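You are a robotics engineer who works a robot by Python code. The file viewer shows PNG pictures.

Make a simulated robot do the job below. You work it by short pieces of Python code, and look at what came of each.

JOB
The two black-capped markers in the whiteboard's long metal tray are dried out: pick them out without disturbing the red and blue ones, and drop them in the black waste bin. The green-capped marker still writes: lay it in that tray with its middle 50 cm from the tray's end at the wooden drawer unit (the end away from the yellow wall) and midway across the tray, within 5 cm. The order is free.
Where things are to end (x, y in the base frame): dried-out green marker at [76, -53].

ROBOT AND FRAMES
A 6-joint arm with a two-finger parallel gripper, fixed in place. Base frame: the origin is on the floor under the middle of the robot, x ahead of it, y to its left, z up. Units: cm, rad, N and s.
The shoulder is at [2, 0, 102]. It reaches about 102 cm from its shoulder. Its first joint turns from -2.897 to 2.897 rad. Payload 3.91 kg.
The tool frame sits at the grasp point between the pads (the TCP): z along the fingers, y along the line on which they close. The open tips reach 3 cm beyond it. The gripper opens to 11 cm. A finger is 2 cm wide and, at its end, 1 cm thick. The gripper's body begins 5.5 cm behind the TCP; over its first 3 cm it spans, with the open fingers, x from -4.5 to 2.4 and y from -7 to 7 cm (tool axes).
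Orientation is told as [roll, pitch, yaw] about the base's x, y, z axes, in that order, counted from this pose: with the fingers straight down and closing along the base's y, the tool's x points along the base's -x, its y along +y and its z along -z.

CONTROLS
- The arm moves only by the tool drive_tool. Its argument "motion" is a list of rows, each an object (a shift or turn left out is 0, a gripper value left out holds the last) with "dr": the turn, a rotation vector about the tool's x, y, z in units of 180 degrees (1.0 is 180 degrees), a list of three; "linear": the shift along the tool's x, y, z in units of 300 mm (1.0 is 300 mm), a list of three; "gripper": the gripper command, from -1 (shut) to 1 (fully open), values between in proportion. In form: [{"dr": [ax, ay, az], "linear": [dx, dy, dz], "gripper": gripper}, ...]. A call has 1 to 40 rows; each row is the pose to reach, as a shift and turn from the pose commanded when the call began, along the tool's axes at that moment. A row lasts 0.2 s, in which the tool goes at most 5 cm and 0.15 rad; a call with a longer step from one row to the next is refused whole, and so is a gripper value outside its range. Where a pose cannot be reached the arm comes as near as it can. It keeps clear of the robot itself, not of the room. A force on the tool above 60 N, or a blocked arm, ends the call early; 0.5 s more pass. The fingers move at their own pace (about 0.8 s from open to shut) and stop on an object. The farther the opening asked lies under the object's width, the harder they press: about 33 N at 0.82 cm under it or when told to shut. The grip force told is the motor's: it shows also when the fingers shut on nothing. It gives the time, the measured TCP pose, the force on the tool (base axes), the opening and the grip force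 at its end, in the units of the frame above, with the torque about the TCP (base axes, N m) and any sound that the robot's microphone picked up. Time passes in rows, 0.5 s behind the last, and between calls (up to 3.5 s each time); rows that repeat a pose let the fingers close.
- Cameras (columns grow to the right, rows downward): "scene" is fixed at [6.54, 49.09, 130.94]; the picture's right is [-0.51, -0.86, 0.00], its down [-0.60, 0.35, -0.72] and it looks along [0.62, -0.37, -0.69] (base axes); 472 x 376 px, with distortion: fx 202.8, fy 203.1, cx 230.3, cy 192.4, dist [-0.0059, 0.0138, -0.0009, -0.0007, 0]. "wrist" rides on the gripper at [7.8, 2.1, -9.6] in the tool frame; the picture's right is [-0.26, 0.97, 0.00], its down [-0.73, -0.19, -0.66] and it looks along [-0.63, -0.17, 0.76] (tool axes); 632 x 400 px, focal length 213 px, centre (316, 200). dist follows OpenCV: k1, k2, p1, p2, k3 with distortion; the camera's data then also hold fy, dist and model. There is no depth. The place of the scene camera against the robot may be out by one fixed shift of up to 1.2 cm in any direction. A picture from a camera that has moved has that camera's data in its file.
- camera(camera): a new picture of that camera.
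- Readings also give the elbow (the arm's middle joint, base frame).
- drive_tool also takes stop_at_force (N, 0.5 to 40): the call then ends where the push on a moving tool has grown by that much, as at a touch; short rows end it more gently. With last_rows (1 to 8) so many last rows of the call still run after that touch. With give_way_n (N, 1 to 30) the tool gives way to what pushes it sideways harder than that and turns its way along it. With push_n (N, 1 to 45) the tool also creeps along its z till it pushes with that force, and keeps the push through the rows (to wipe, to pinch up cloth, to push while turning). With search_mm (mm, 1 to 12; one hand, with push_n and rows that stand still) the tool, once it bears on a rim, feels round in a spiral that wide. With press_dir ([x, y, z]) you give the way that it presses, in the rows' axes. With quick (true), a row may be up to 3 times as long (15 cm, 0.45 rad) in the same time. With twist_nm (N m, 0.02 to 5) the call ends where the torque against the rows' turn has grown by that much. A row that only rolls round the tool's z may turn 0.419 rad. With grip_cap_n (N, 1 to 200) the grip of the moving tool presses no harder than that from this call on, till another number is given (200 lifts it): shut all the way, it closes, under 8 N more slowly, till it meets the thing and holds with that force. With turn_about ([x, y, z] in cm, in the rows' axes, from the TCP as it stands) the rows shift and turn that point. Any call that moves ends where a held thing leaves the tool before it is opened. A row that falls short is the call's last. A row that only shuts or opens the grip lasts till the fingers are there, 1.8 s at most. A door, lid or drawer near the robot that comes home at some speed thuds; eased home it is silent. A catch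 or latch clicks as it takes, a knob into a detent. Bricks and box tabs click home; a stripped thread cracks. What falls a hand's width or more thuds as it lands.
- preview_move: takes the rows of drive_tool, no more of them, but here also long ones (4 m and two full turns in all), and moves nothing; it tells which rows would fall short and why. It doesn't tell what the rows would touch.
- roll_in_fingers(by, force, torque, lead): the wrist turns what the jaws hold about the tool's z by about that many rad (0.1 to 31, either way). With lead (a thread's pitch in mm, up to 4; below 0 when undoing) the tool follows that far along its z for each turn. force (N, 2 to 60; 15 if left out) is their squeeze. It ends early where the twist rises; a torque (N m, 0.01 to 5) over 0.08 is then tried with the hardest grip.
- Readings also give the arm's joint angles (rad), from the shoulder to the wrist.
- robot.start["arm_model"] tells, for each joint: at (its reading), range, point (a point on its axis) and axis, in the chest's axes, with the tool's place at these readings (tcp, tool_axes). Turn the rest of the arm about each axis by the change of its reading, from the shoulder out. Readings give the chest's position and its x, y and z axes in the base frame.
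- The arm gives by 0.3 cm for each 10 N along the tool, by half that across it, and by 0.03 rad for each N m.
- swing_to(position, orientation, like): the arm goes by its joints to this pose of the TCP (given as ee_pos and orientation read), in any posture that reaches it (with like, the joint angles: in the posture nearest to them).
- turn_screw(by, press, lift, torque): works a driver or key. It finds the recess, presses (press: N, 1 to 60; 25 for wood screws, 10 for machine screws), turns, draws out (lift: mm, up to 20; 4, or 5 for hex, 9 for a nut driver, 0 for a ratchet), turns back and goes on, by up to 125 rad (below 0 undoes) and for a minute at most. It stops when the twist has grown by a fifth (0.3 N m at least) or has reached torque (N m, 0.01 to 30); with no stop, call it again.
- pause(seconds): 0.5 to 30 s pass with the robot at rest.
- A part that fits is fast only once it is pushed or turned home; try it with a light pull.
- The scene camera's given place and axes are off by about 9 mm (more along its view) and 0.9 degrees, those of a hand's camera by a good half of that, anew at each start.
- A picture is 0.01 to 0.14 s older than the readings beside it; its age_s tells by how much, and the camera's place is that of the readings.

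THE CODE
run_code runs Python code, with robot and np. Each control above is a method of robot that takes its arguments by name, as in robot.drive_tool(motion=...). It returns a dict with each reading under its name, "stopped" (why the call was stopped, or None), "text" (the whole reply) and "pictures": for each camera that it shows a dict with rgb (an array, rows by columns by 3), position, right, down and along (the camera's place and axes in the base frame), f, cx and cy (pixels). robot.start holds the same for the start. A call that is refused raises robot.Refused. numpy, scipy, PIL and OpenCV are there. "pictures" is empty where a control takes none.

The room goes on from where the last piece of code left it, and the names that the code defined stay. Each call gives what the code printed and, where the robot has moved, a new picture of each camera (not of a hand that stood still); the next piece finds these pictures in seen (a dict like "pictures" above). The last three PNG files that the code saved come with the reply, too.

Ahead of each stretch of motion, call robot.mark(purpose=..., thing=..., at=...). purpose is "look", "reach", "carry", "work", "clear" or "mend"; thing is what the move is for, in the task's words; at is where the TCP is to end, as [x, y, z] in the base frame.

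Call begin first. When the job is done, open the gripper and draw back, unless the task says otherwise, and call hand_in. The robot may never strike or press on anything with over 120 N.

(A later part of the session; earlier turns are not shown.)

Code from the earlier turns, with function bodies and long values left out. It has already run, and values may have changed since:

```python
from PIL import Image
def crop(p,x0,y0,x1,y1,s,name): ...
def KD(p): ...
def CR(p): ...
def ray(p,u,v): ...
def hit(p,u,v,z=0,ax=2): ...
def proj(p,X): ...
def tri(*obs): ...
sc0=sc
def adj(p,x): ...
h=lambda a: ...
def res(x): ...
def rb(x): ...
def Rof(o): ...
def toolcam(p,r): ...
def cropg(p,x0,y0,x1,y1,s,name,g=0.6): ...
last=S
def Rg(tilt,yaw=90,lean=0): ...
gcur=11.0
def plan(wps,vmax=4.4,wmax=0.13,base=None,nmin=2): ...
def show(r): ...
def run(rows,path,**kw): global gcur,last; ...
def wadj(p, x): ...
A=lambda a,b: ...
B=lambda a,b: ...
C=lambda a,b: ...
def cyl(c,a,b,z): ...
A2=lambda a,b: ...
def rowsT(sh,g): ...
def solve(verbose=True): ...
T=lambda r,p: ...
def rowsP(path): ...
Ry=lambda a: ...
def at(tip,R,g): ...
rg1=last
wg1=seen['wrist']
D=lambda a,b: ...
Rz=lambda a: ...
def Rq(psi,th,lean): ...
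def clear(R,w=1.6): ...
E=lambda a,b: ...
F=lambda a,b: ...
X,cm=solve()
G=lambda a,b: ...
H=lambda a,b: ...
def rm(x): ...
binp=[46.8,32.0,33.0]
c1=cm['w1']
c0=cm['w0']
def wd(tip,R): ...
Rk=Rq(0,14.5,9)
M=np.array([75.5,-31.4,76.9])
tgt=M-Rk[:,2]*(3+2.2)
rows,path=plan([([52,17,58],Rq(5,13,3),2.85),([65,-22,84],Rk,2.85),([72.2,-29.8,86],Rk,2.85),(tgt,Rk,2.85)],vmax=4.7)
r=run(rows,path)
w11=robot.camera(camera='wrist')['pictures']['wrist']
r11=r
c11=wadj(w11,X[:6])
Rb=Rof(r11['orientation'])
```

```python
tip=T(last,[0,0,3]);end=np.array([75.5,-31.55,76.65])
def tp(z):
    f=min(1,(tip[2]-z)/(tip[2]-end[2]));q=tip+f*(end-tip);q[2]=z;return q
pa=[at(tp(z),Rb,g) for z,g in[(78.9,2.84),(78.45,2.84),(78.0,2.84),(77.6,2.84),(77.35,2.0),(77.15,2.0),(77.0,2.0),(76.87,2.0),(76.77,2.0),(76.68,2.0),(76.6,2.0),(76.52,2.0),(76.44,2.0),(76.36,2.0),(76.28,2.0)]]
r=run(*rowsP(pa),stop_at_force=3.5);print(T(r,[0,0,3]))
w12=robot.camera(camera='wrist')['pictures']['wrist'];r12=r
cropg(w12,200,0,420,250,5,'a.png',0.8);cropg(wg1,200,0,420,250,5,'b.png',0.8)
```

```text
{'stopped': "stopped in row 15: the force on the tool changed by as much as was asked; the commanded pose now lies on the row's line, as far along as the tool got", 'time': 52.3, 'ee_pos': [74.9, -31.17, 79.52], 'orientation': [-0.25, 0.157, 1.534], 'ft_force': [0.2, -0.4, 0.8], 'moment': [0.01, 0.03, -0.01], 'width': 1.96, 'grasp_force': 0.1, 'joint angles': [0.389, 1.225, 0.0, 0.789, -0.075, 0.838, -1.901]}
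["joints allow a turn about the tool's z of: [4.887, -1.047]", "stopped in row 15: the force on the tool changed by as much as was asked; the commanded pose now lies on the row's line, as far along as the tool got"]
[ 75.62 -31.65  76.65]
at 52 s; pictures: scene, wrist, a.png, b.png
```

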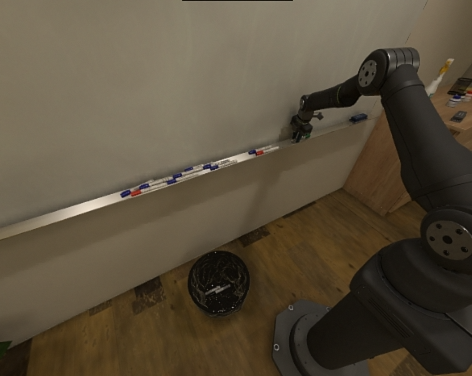

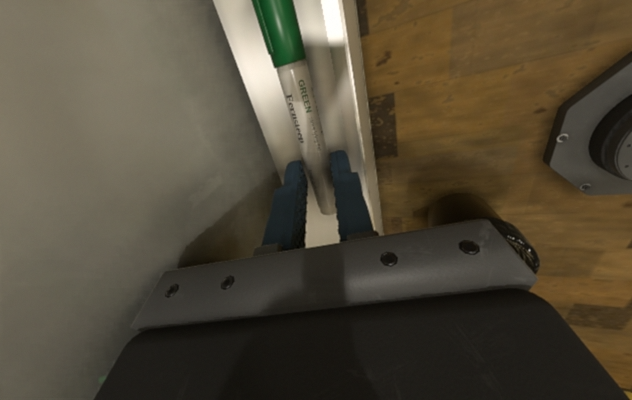

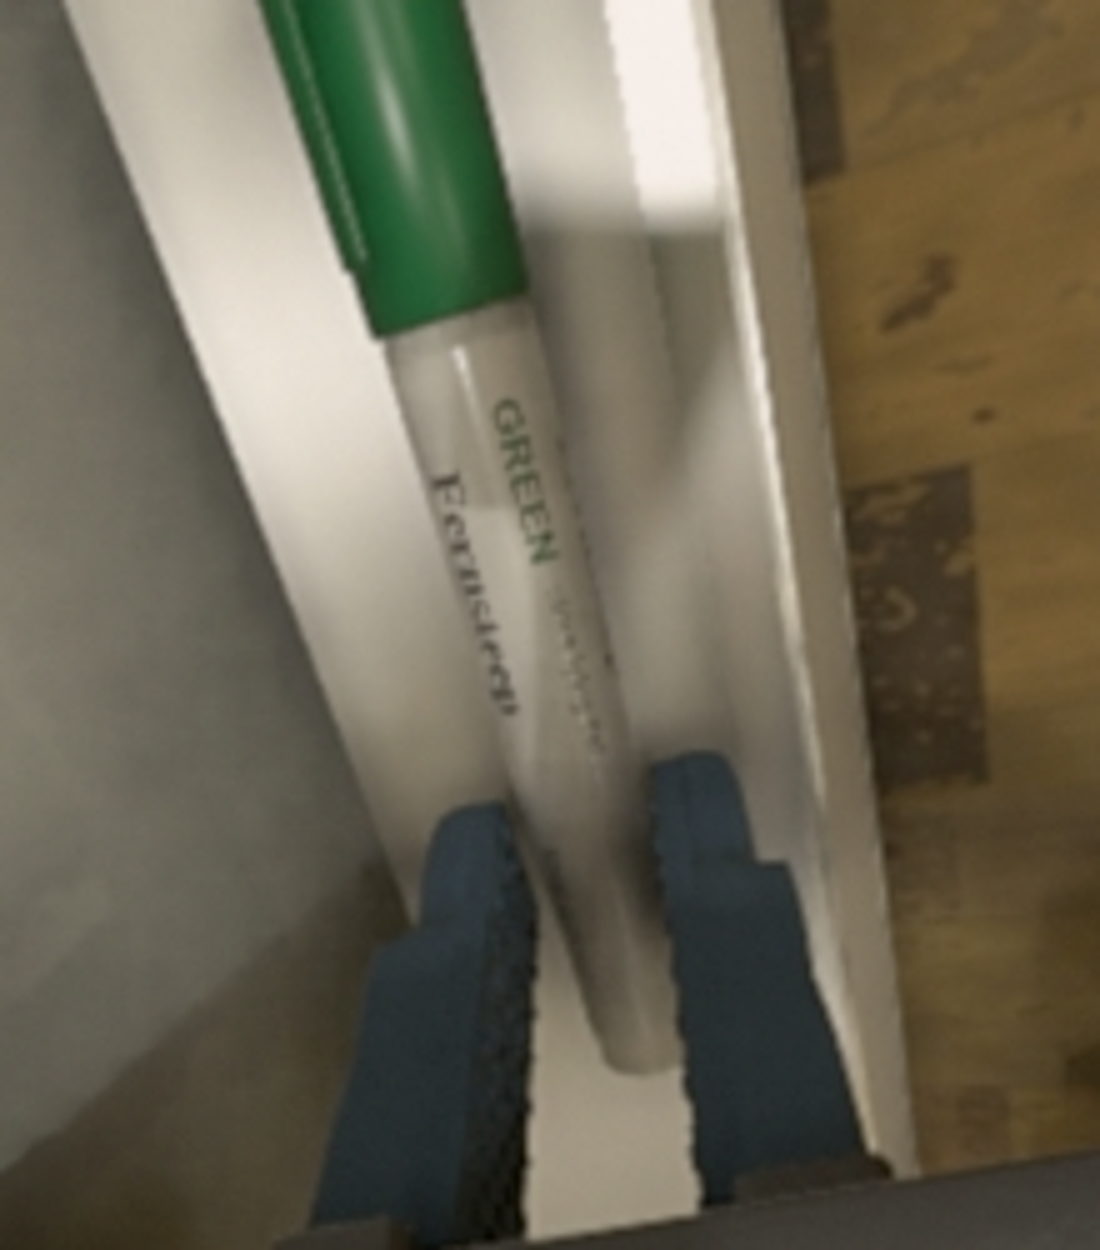

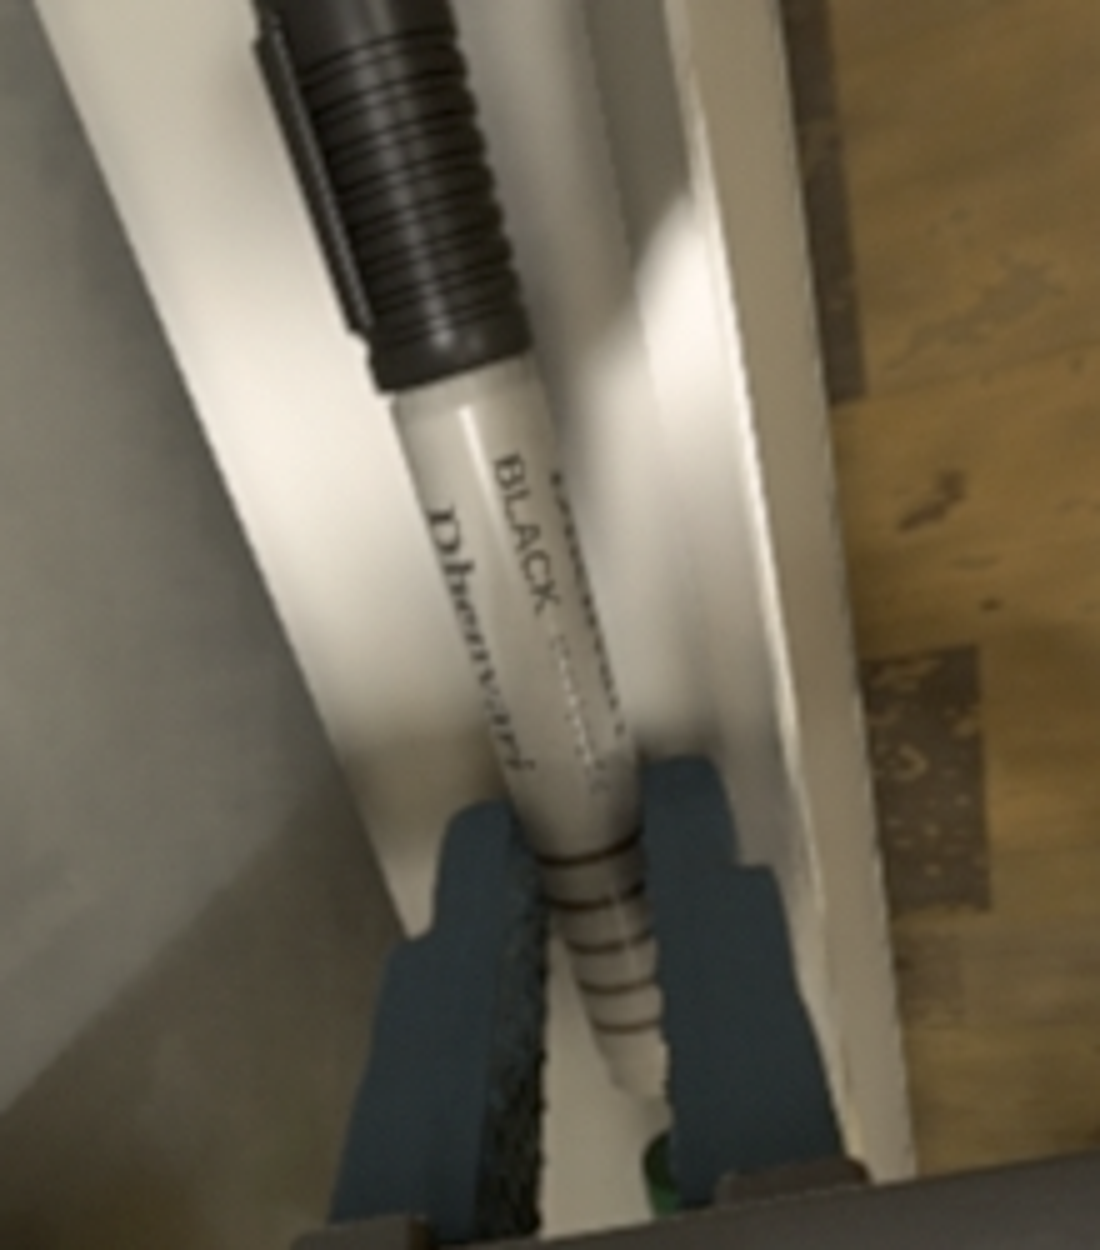

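```python
r=run(*rowsT([[0,0.02,0.03],[0,0.04,0.1],[0,0.05,0.13]],1.05));rg3=r;print(T(r,[0,0,3]))
def nog(rp):
    for x_ in rp[0]: x_.pop('gripper')
    return rp
Rp=Rq(0,16,9);tipP=np.array([75.7,-49.2,76.72]);print(wd(tipP,Rp))
if 1.4<r['width']<1.75 and r['grasp_force']>10:
    robot.mark(purpose='carry',thing='green-capped marker',at=[float(a) for a in tipP-3*Rp[:,2]])
    Rb=Rof(last['orientation']);p=np.array(last['ee_pos'])
    r=run(*nog(plan([(p+[-0.4,-0.2,2.2],Rb,None)],vmax=1.2)))
```

```text
{'stopped': None, 'time': 53.5, 'ee_pos': [74.93, -31.09, 79.54], 'orientation': [-0.25, 0.159, 1.534], 'ft_force': [1.1, -0.5, 3.7], 'moment': [-0.06, -0.05, -0.03], 'width': 1.59, 'grasp_force': 20.0, 'joint angles': [0.387, 1.227, 0.0, 0.787, -0.077, 0.838, -1.899]}
["joints allow a turn about the tool's z of: [4.887, -1.047]"]
[ 75.65 -31.58  76.67]
81.30696702877812
{'stopped': None, 'time': 54.9, 'ee_pos': [74.43, -31.25, 81.75], 'orientation': [-0.25, 0.156, 1.534], 'ft_force': [0.3, -0.4, -0.6], 'moment': [0.0, 0.02, -0.01], 'width': 1.59, 'grasp_force': 19.8, 'joint angles': [0.393, 1.187, 0.0, 0.806, -0.072, 0.859, -1.908]}
["joints allow a turn about the tool's z of: [4.887, -1.047]"]
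at 55 s; pictures: scene, wrist
```

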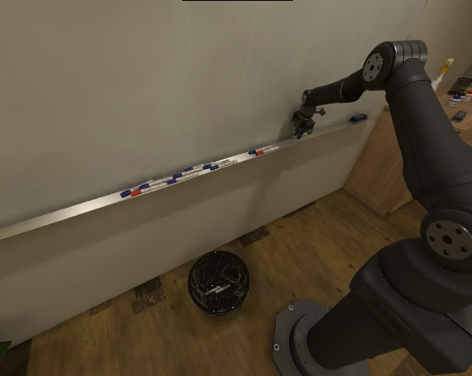

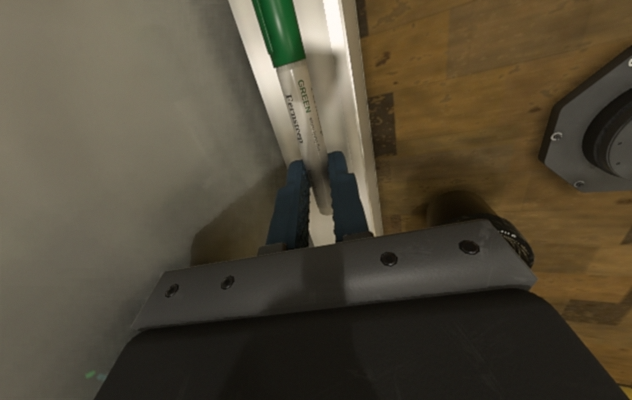

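```python
tipP=np.array([75.65,-49.25,76.72])
rows,path=nog(plan([(tipP+[-0.4,2.5,2.2]-3*Rp[:,2],Rp,None),(tipP+[-0.05,0,0.7]-3*Rp[:,2],Rp,None)],vmax=2.6))
pv=robot.preview_move(motion=rows+nog(plan([(tipP-[0,0,.3]-3*Rp[:,2],Rp,None)]))[0][-1:])['text'];print(pv)
assert 'every row' in pv
r=run(rows,path);tip=T(r,[0,0,3]);print(tip)
if r['grasp_force']>10 and not r['stopped']:
    Rb=Rof(r['orientation'])
    pa=[at([tip[0],tip[1],z],Rb,gcur) for z in np.arange(tip[2]-0.15,76.4,-0.11)]
    r=run(*nog(rowsP(pa)),stop_at_force=3);print(T(r,[0,0,3]))
```

```text
every row is in reach
{'stopped': None, 'time': 57.4, 'ee_pos': [74.65, -48.93, 80.15], 'orientation': [-0.289, 0.15, 1.524], 'ft_force': [-0.1, 0.0, 0.3], 'moment': [-0.01, 0.03, 0.0], 'width': 1.59, 'grasp_force': 19.7, 'joint angles': [0.599, 1.508, 0.0, 0.19, 0.031, 1.119, -2.154]}
["joints allow a turn about the tool's z of: [5.061, -0.873]"]
[ 75.48 -49.4   77.31]
{'stopped': None, 'time': 59.0, 'ee_pos': [74.68, -48.83, 79.49], 'orientation': [-0.291, 0.152, 1.524], 'ft_force': [0.6, -1.3, 0.6], 'moment': [-0.06, -0.02, -0.01], 'width': 1.59, 'grasp_force': 19.5, 'joint angles': [0.597, 1.52, 0.0, 0.182, 0.03, 1.114, -2.154]}
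["joints allow a turn about the tool's z of: [5.061, -0.873]"]
[ 75.52 -49.3   76.65]
at 59 s; pictures: scene, wrist
```

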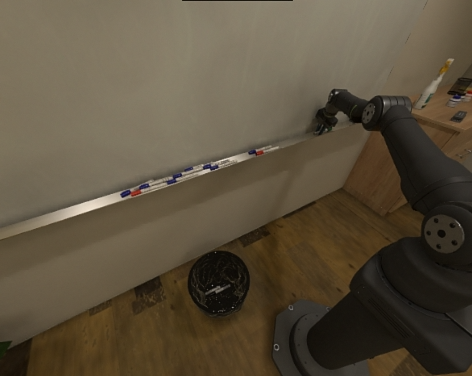

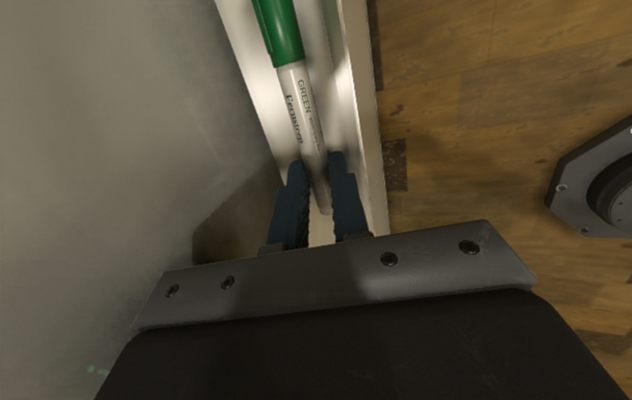

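```python
Rb=Rof(last['orientation']);p=np.array(last['ee_pos']);endp=[65.0,-48.5,93.0]
robot.mark(purpose='clear',thing='green-capped marker',at=endp)
r=run(*rowsT([[0,0,-0.05],[0,0,-0.15]],2.3))
p=np.array(last['ee_pos'])
r=run(*plan([(p-Rb[:,2]*3.5,Rb,2.3),(p-Rb[:,2]*7+[-1,0,0],Rb,4),(endp,Rb,11)],vmax=2.6))
```

```text
{'stopped': None, 'time': 60.1, 'ee_pos': [74.66, -48.84, 79.48], 'orientation': [-0.291, 0.152, 1.524], 'ft_force': [0.6, -0.3, 3.1], 'moment': [0.02, 0.01, -0.03], 'width': 2.27, 'grasp_force': 0.1, 'joint angles': [0.597, 1.513, 0.0, 0.194, 0.031, 1.108, -2.154]}
["joints allow a turn about the tool's z of: [5.061, -0.873]"]
{'stopped': None, 'time': 62.6, 'ee_pos': [65.08, -48.44, 93.0], 'orientation': [-0.287, 0.15, 1.526], 'ft_force': [0.7, 0.3, 0.5], 'moment': [0.01, 0.05, -0.01], 'width': 11.03, 'grasp_force': 0.0, 'joint angles': [0.668, 1.058, 0.0, 0.761, 0.059, 1.004, -2.239]}
["joints allow a turn about the tool's z of: [5.236, -0.698]"]
at 63 s; pictures: scene, wrist
```

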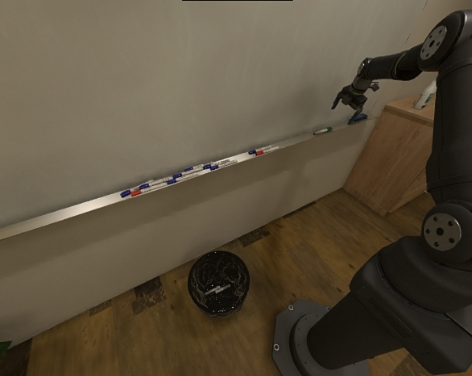

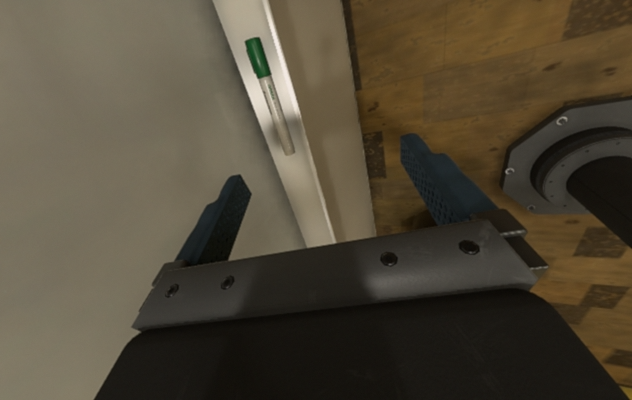

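```python
wf=robot.camera(camera='wrist')['pictures']['wrist'];sf=robot.camera(camera='scene')['pictures']['scene'];cf=wadj(wf,X[:6])
a,b=hit(cf,252.5,39.5,76.85),hit(cf,290,152.5,76.85);print(a,b,(a+b)/2,'from end',(a+b)[1]/2+102.4)
ims=[Image.fromarray(np.array(p['rgb']).astype(np.uint8)).crop((110,125,300,210)).resize((1520,680),Image.BICUBIC) for p in(sc0,sf)]
o=Image.new('RGB',(1520,1360));o.paste(ims[0],(0,0));o.paste(ims[1],(0,680));o.save('a.png')
cropg(wf,200,20,340,170,7,'b.png',0.9);cropg(sf,170,235,270,335,9,'c.png',0.7)
```

```text
[ 75.26 -59.18  76.85] [ 75.28 -45.91  76.85] [ 75.27 -52.54  76.85] from end 49.85592857615194
at 63 s; pictures: a.png, b.png, c.png
```

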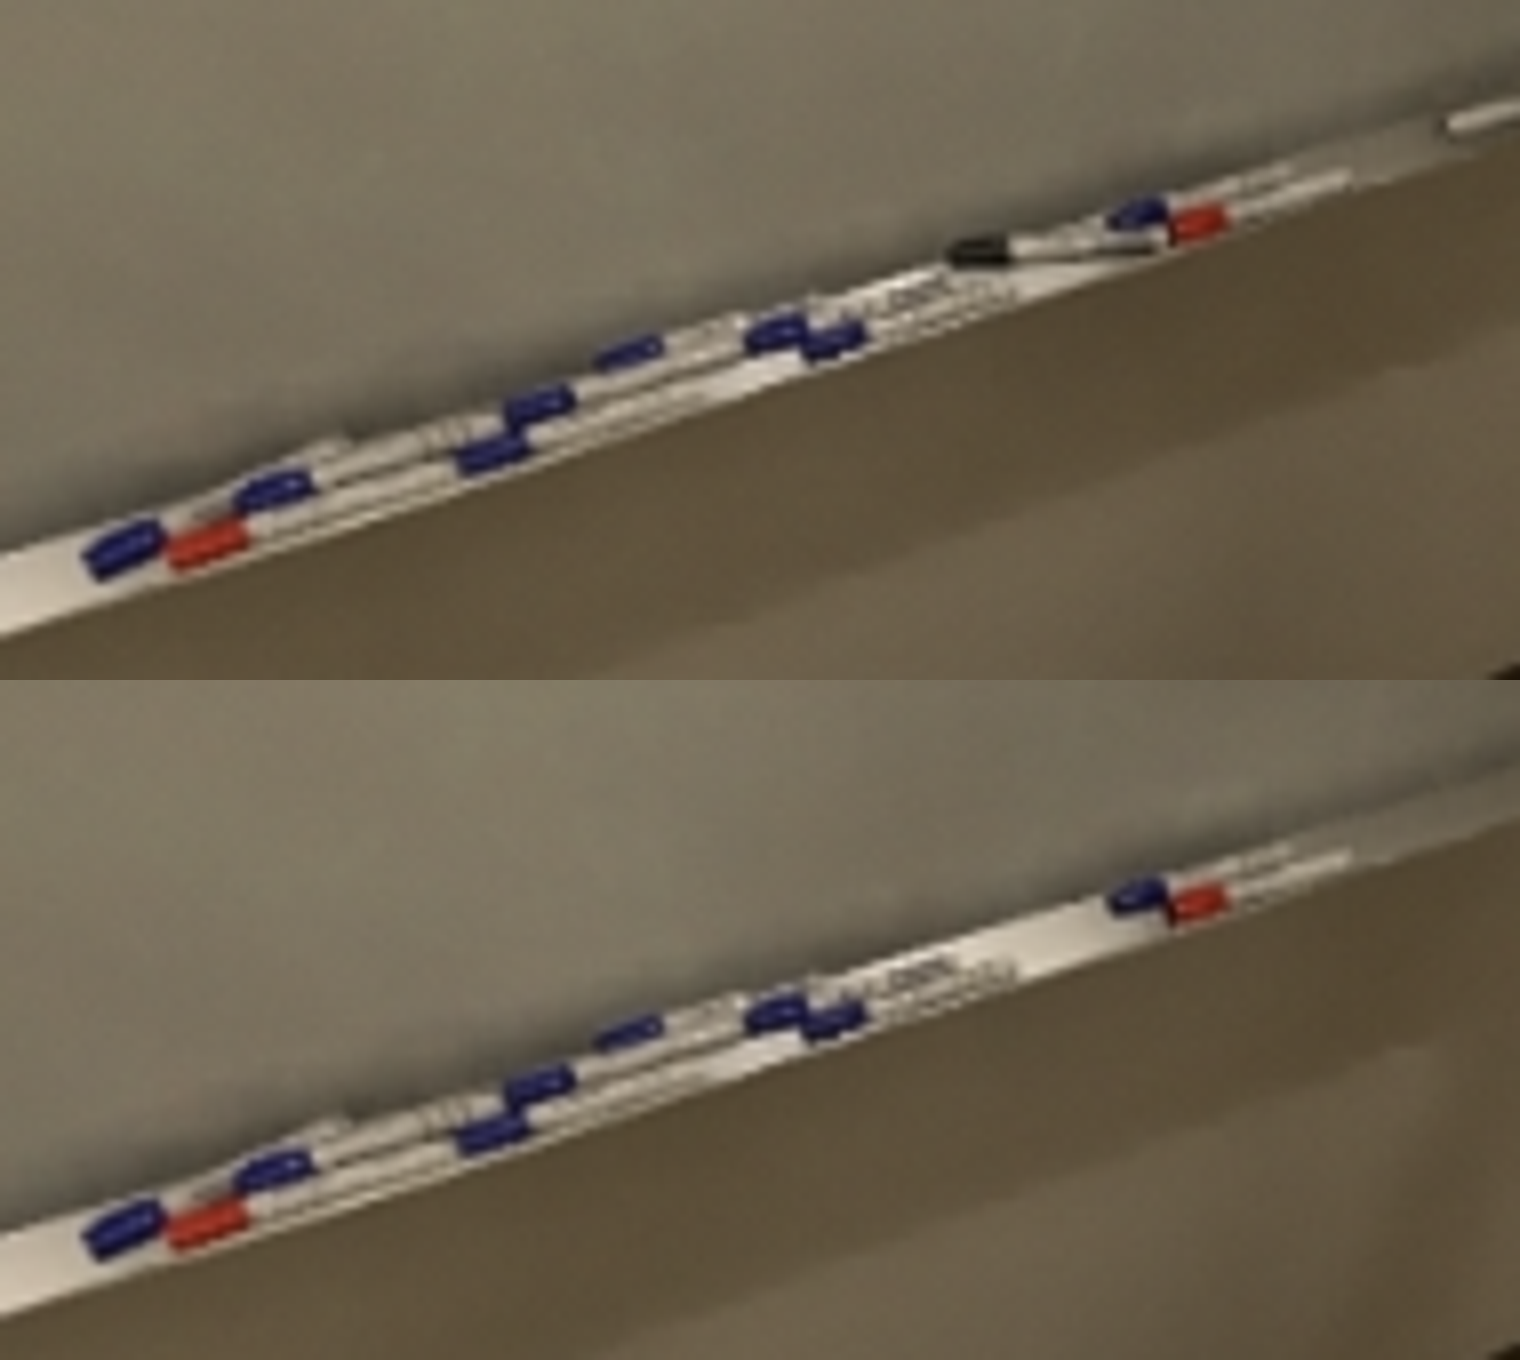

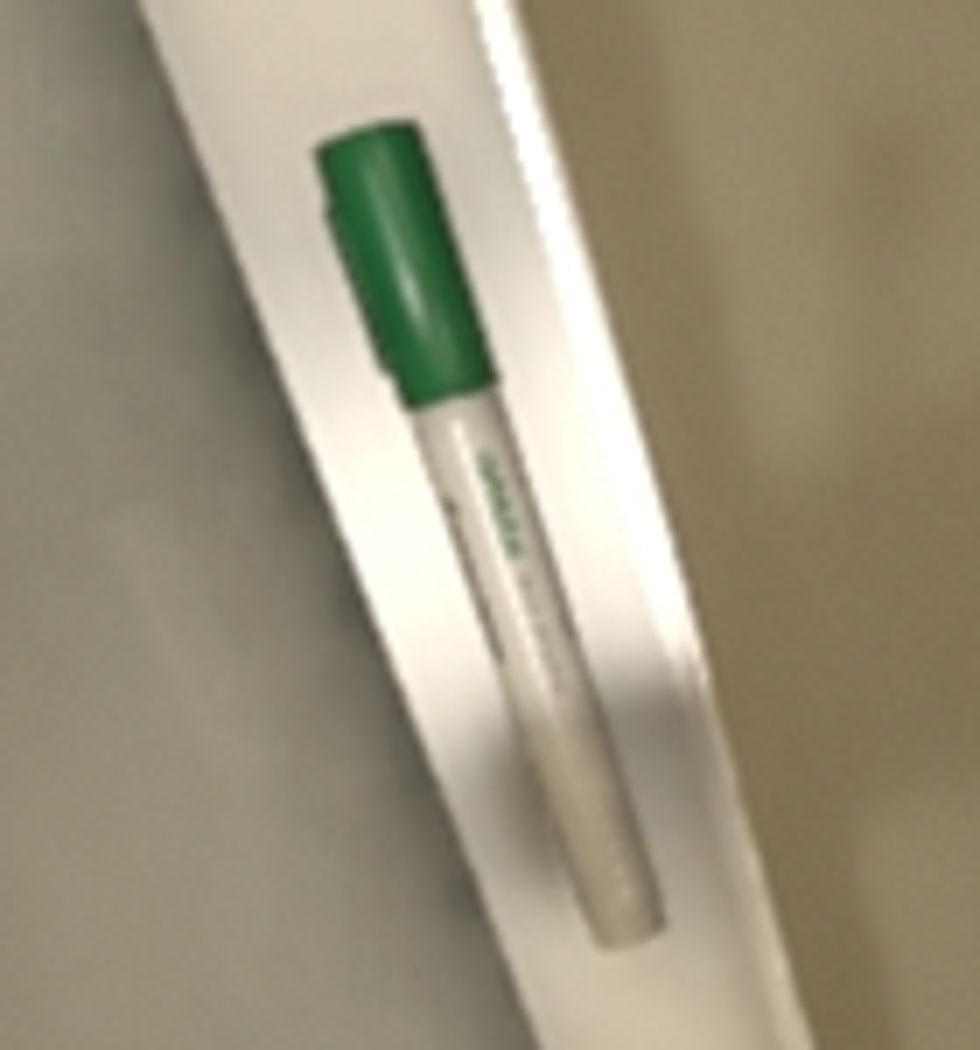

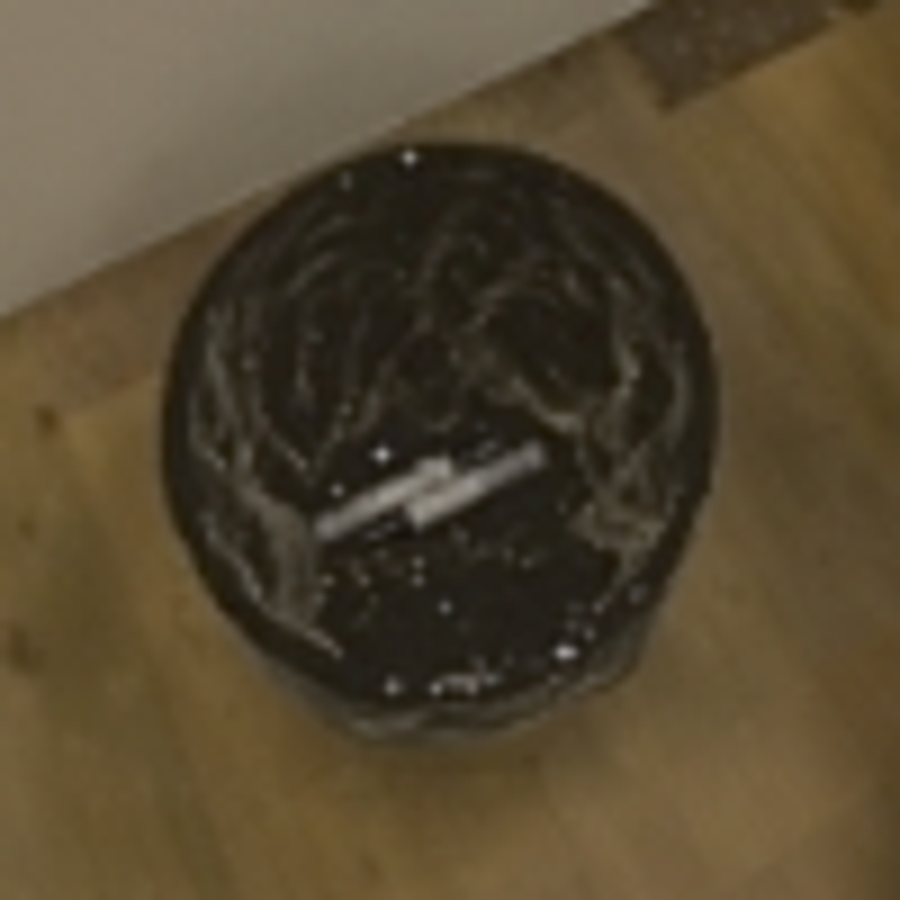

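Request:
hand_in()

```text
Handed in.
```

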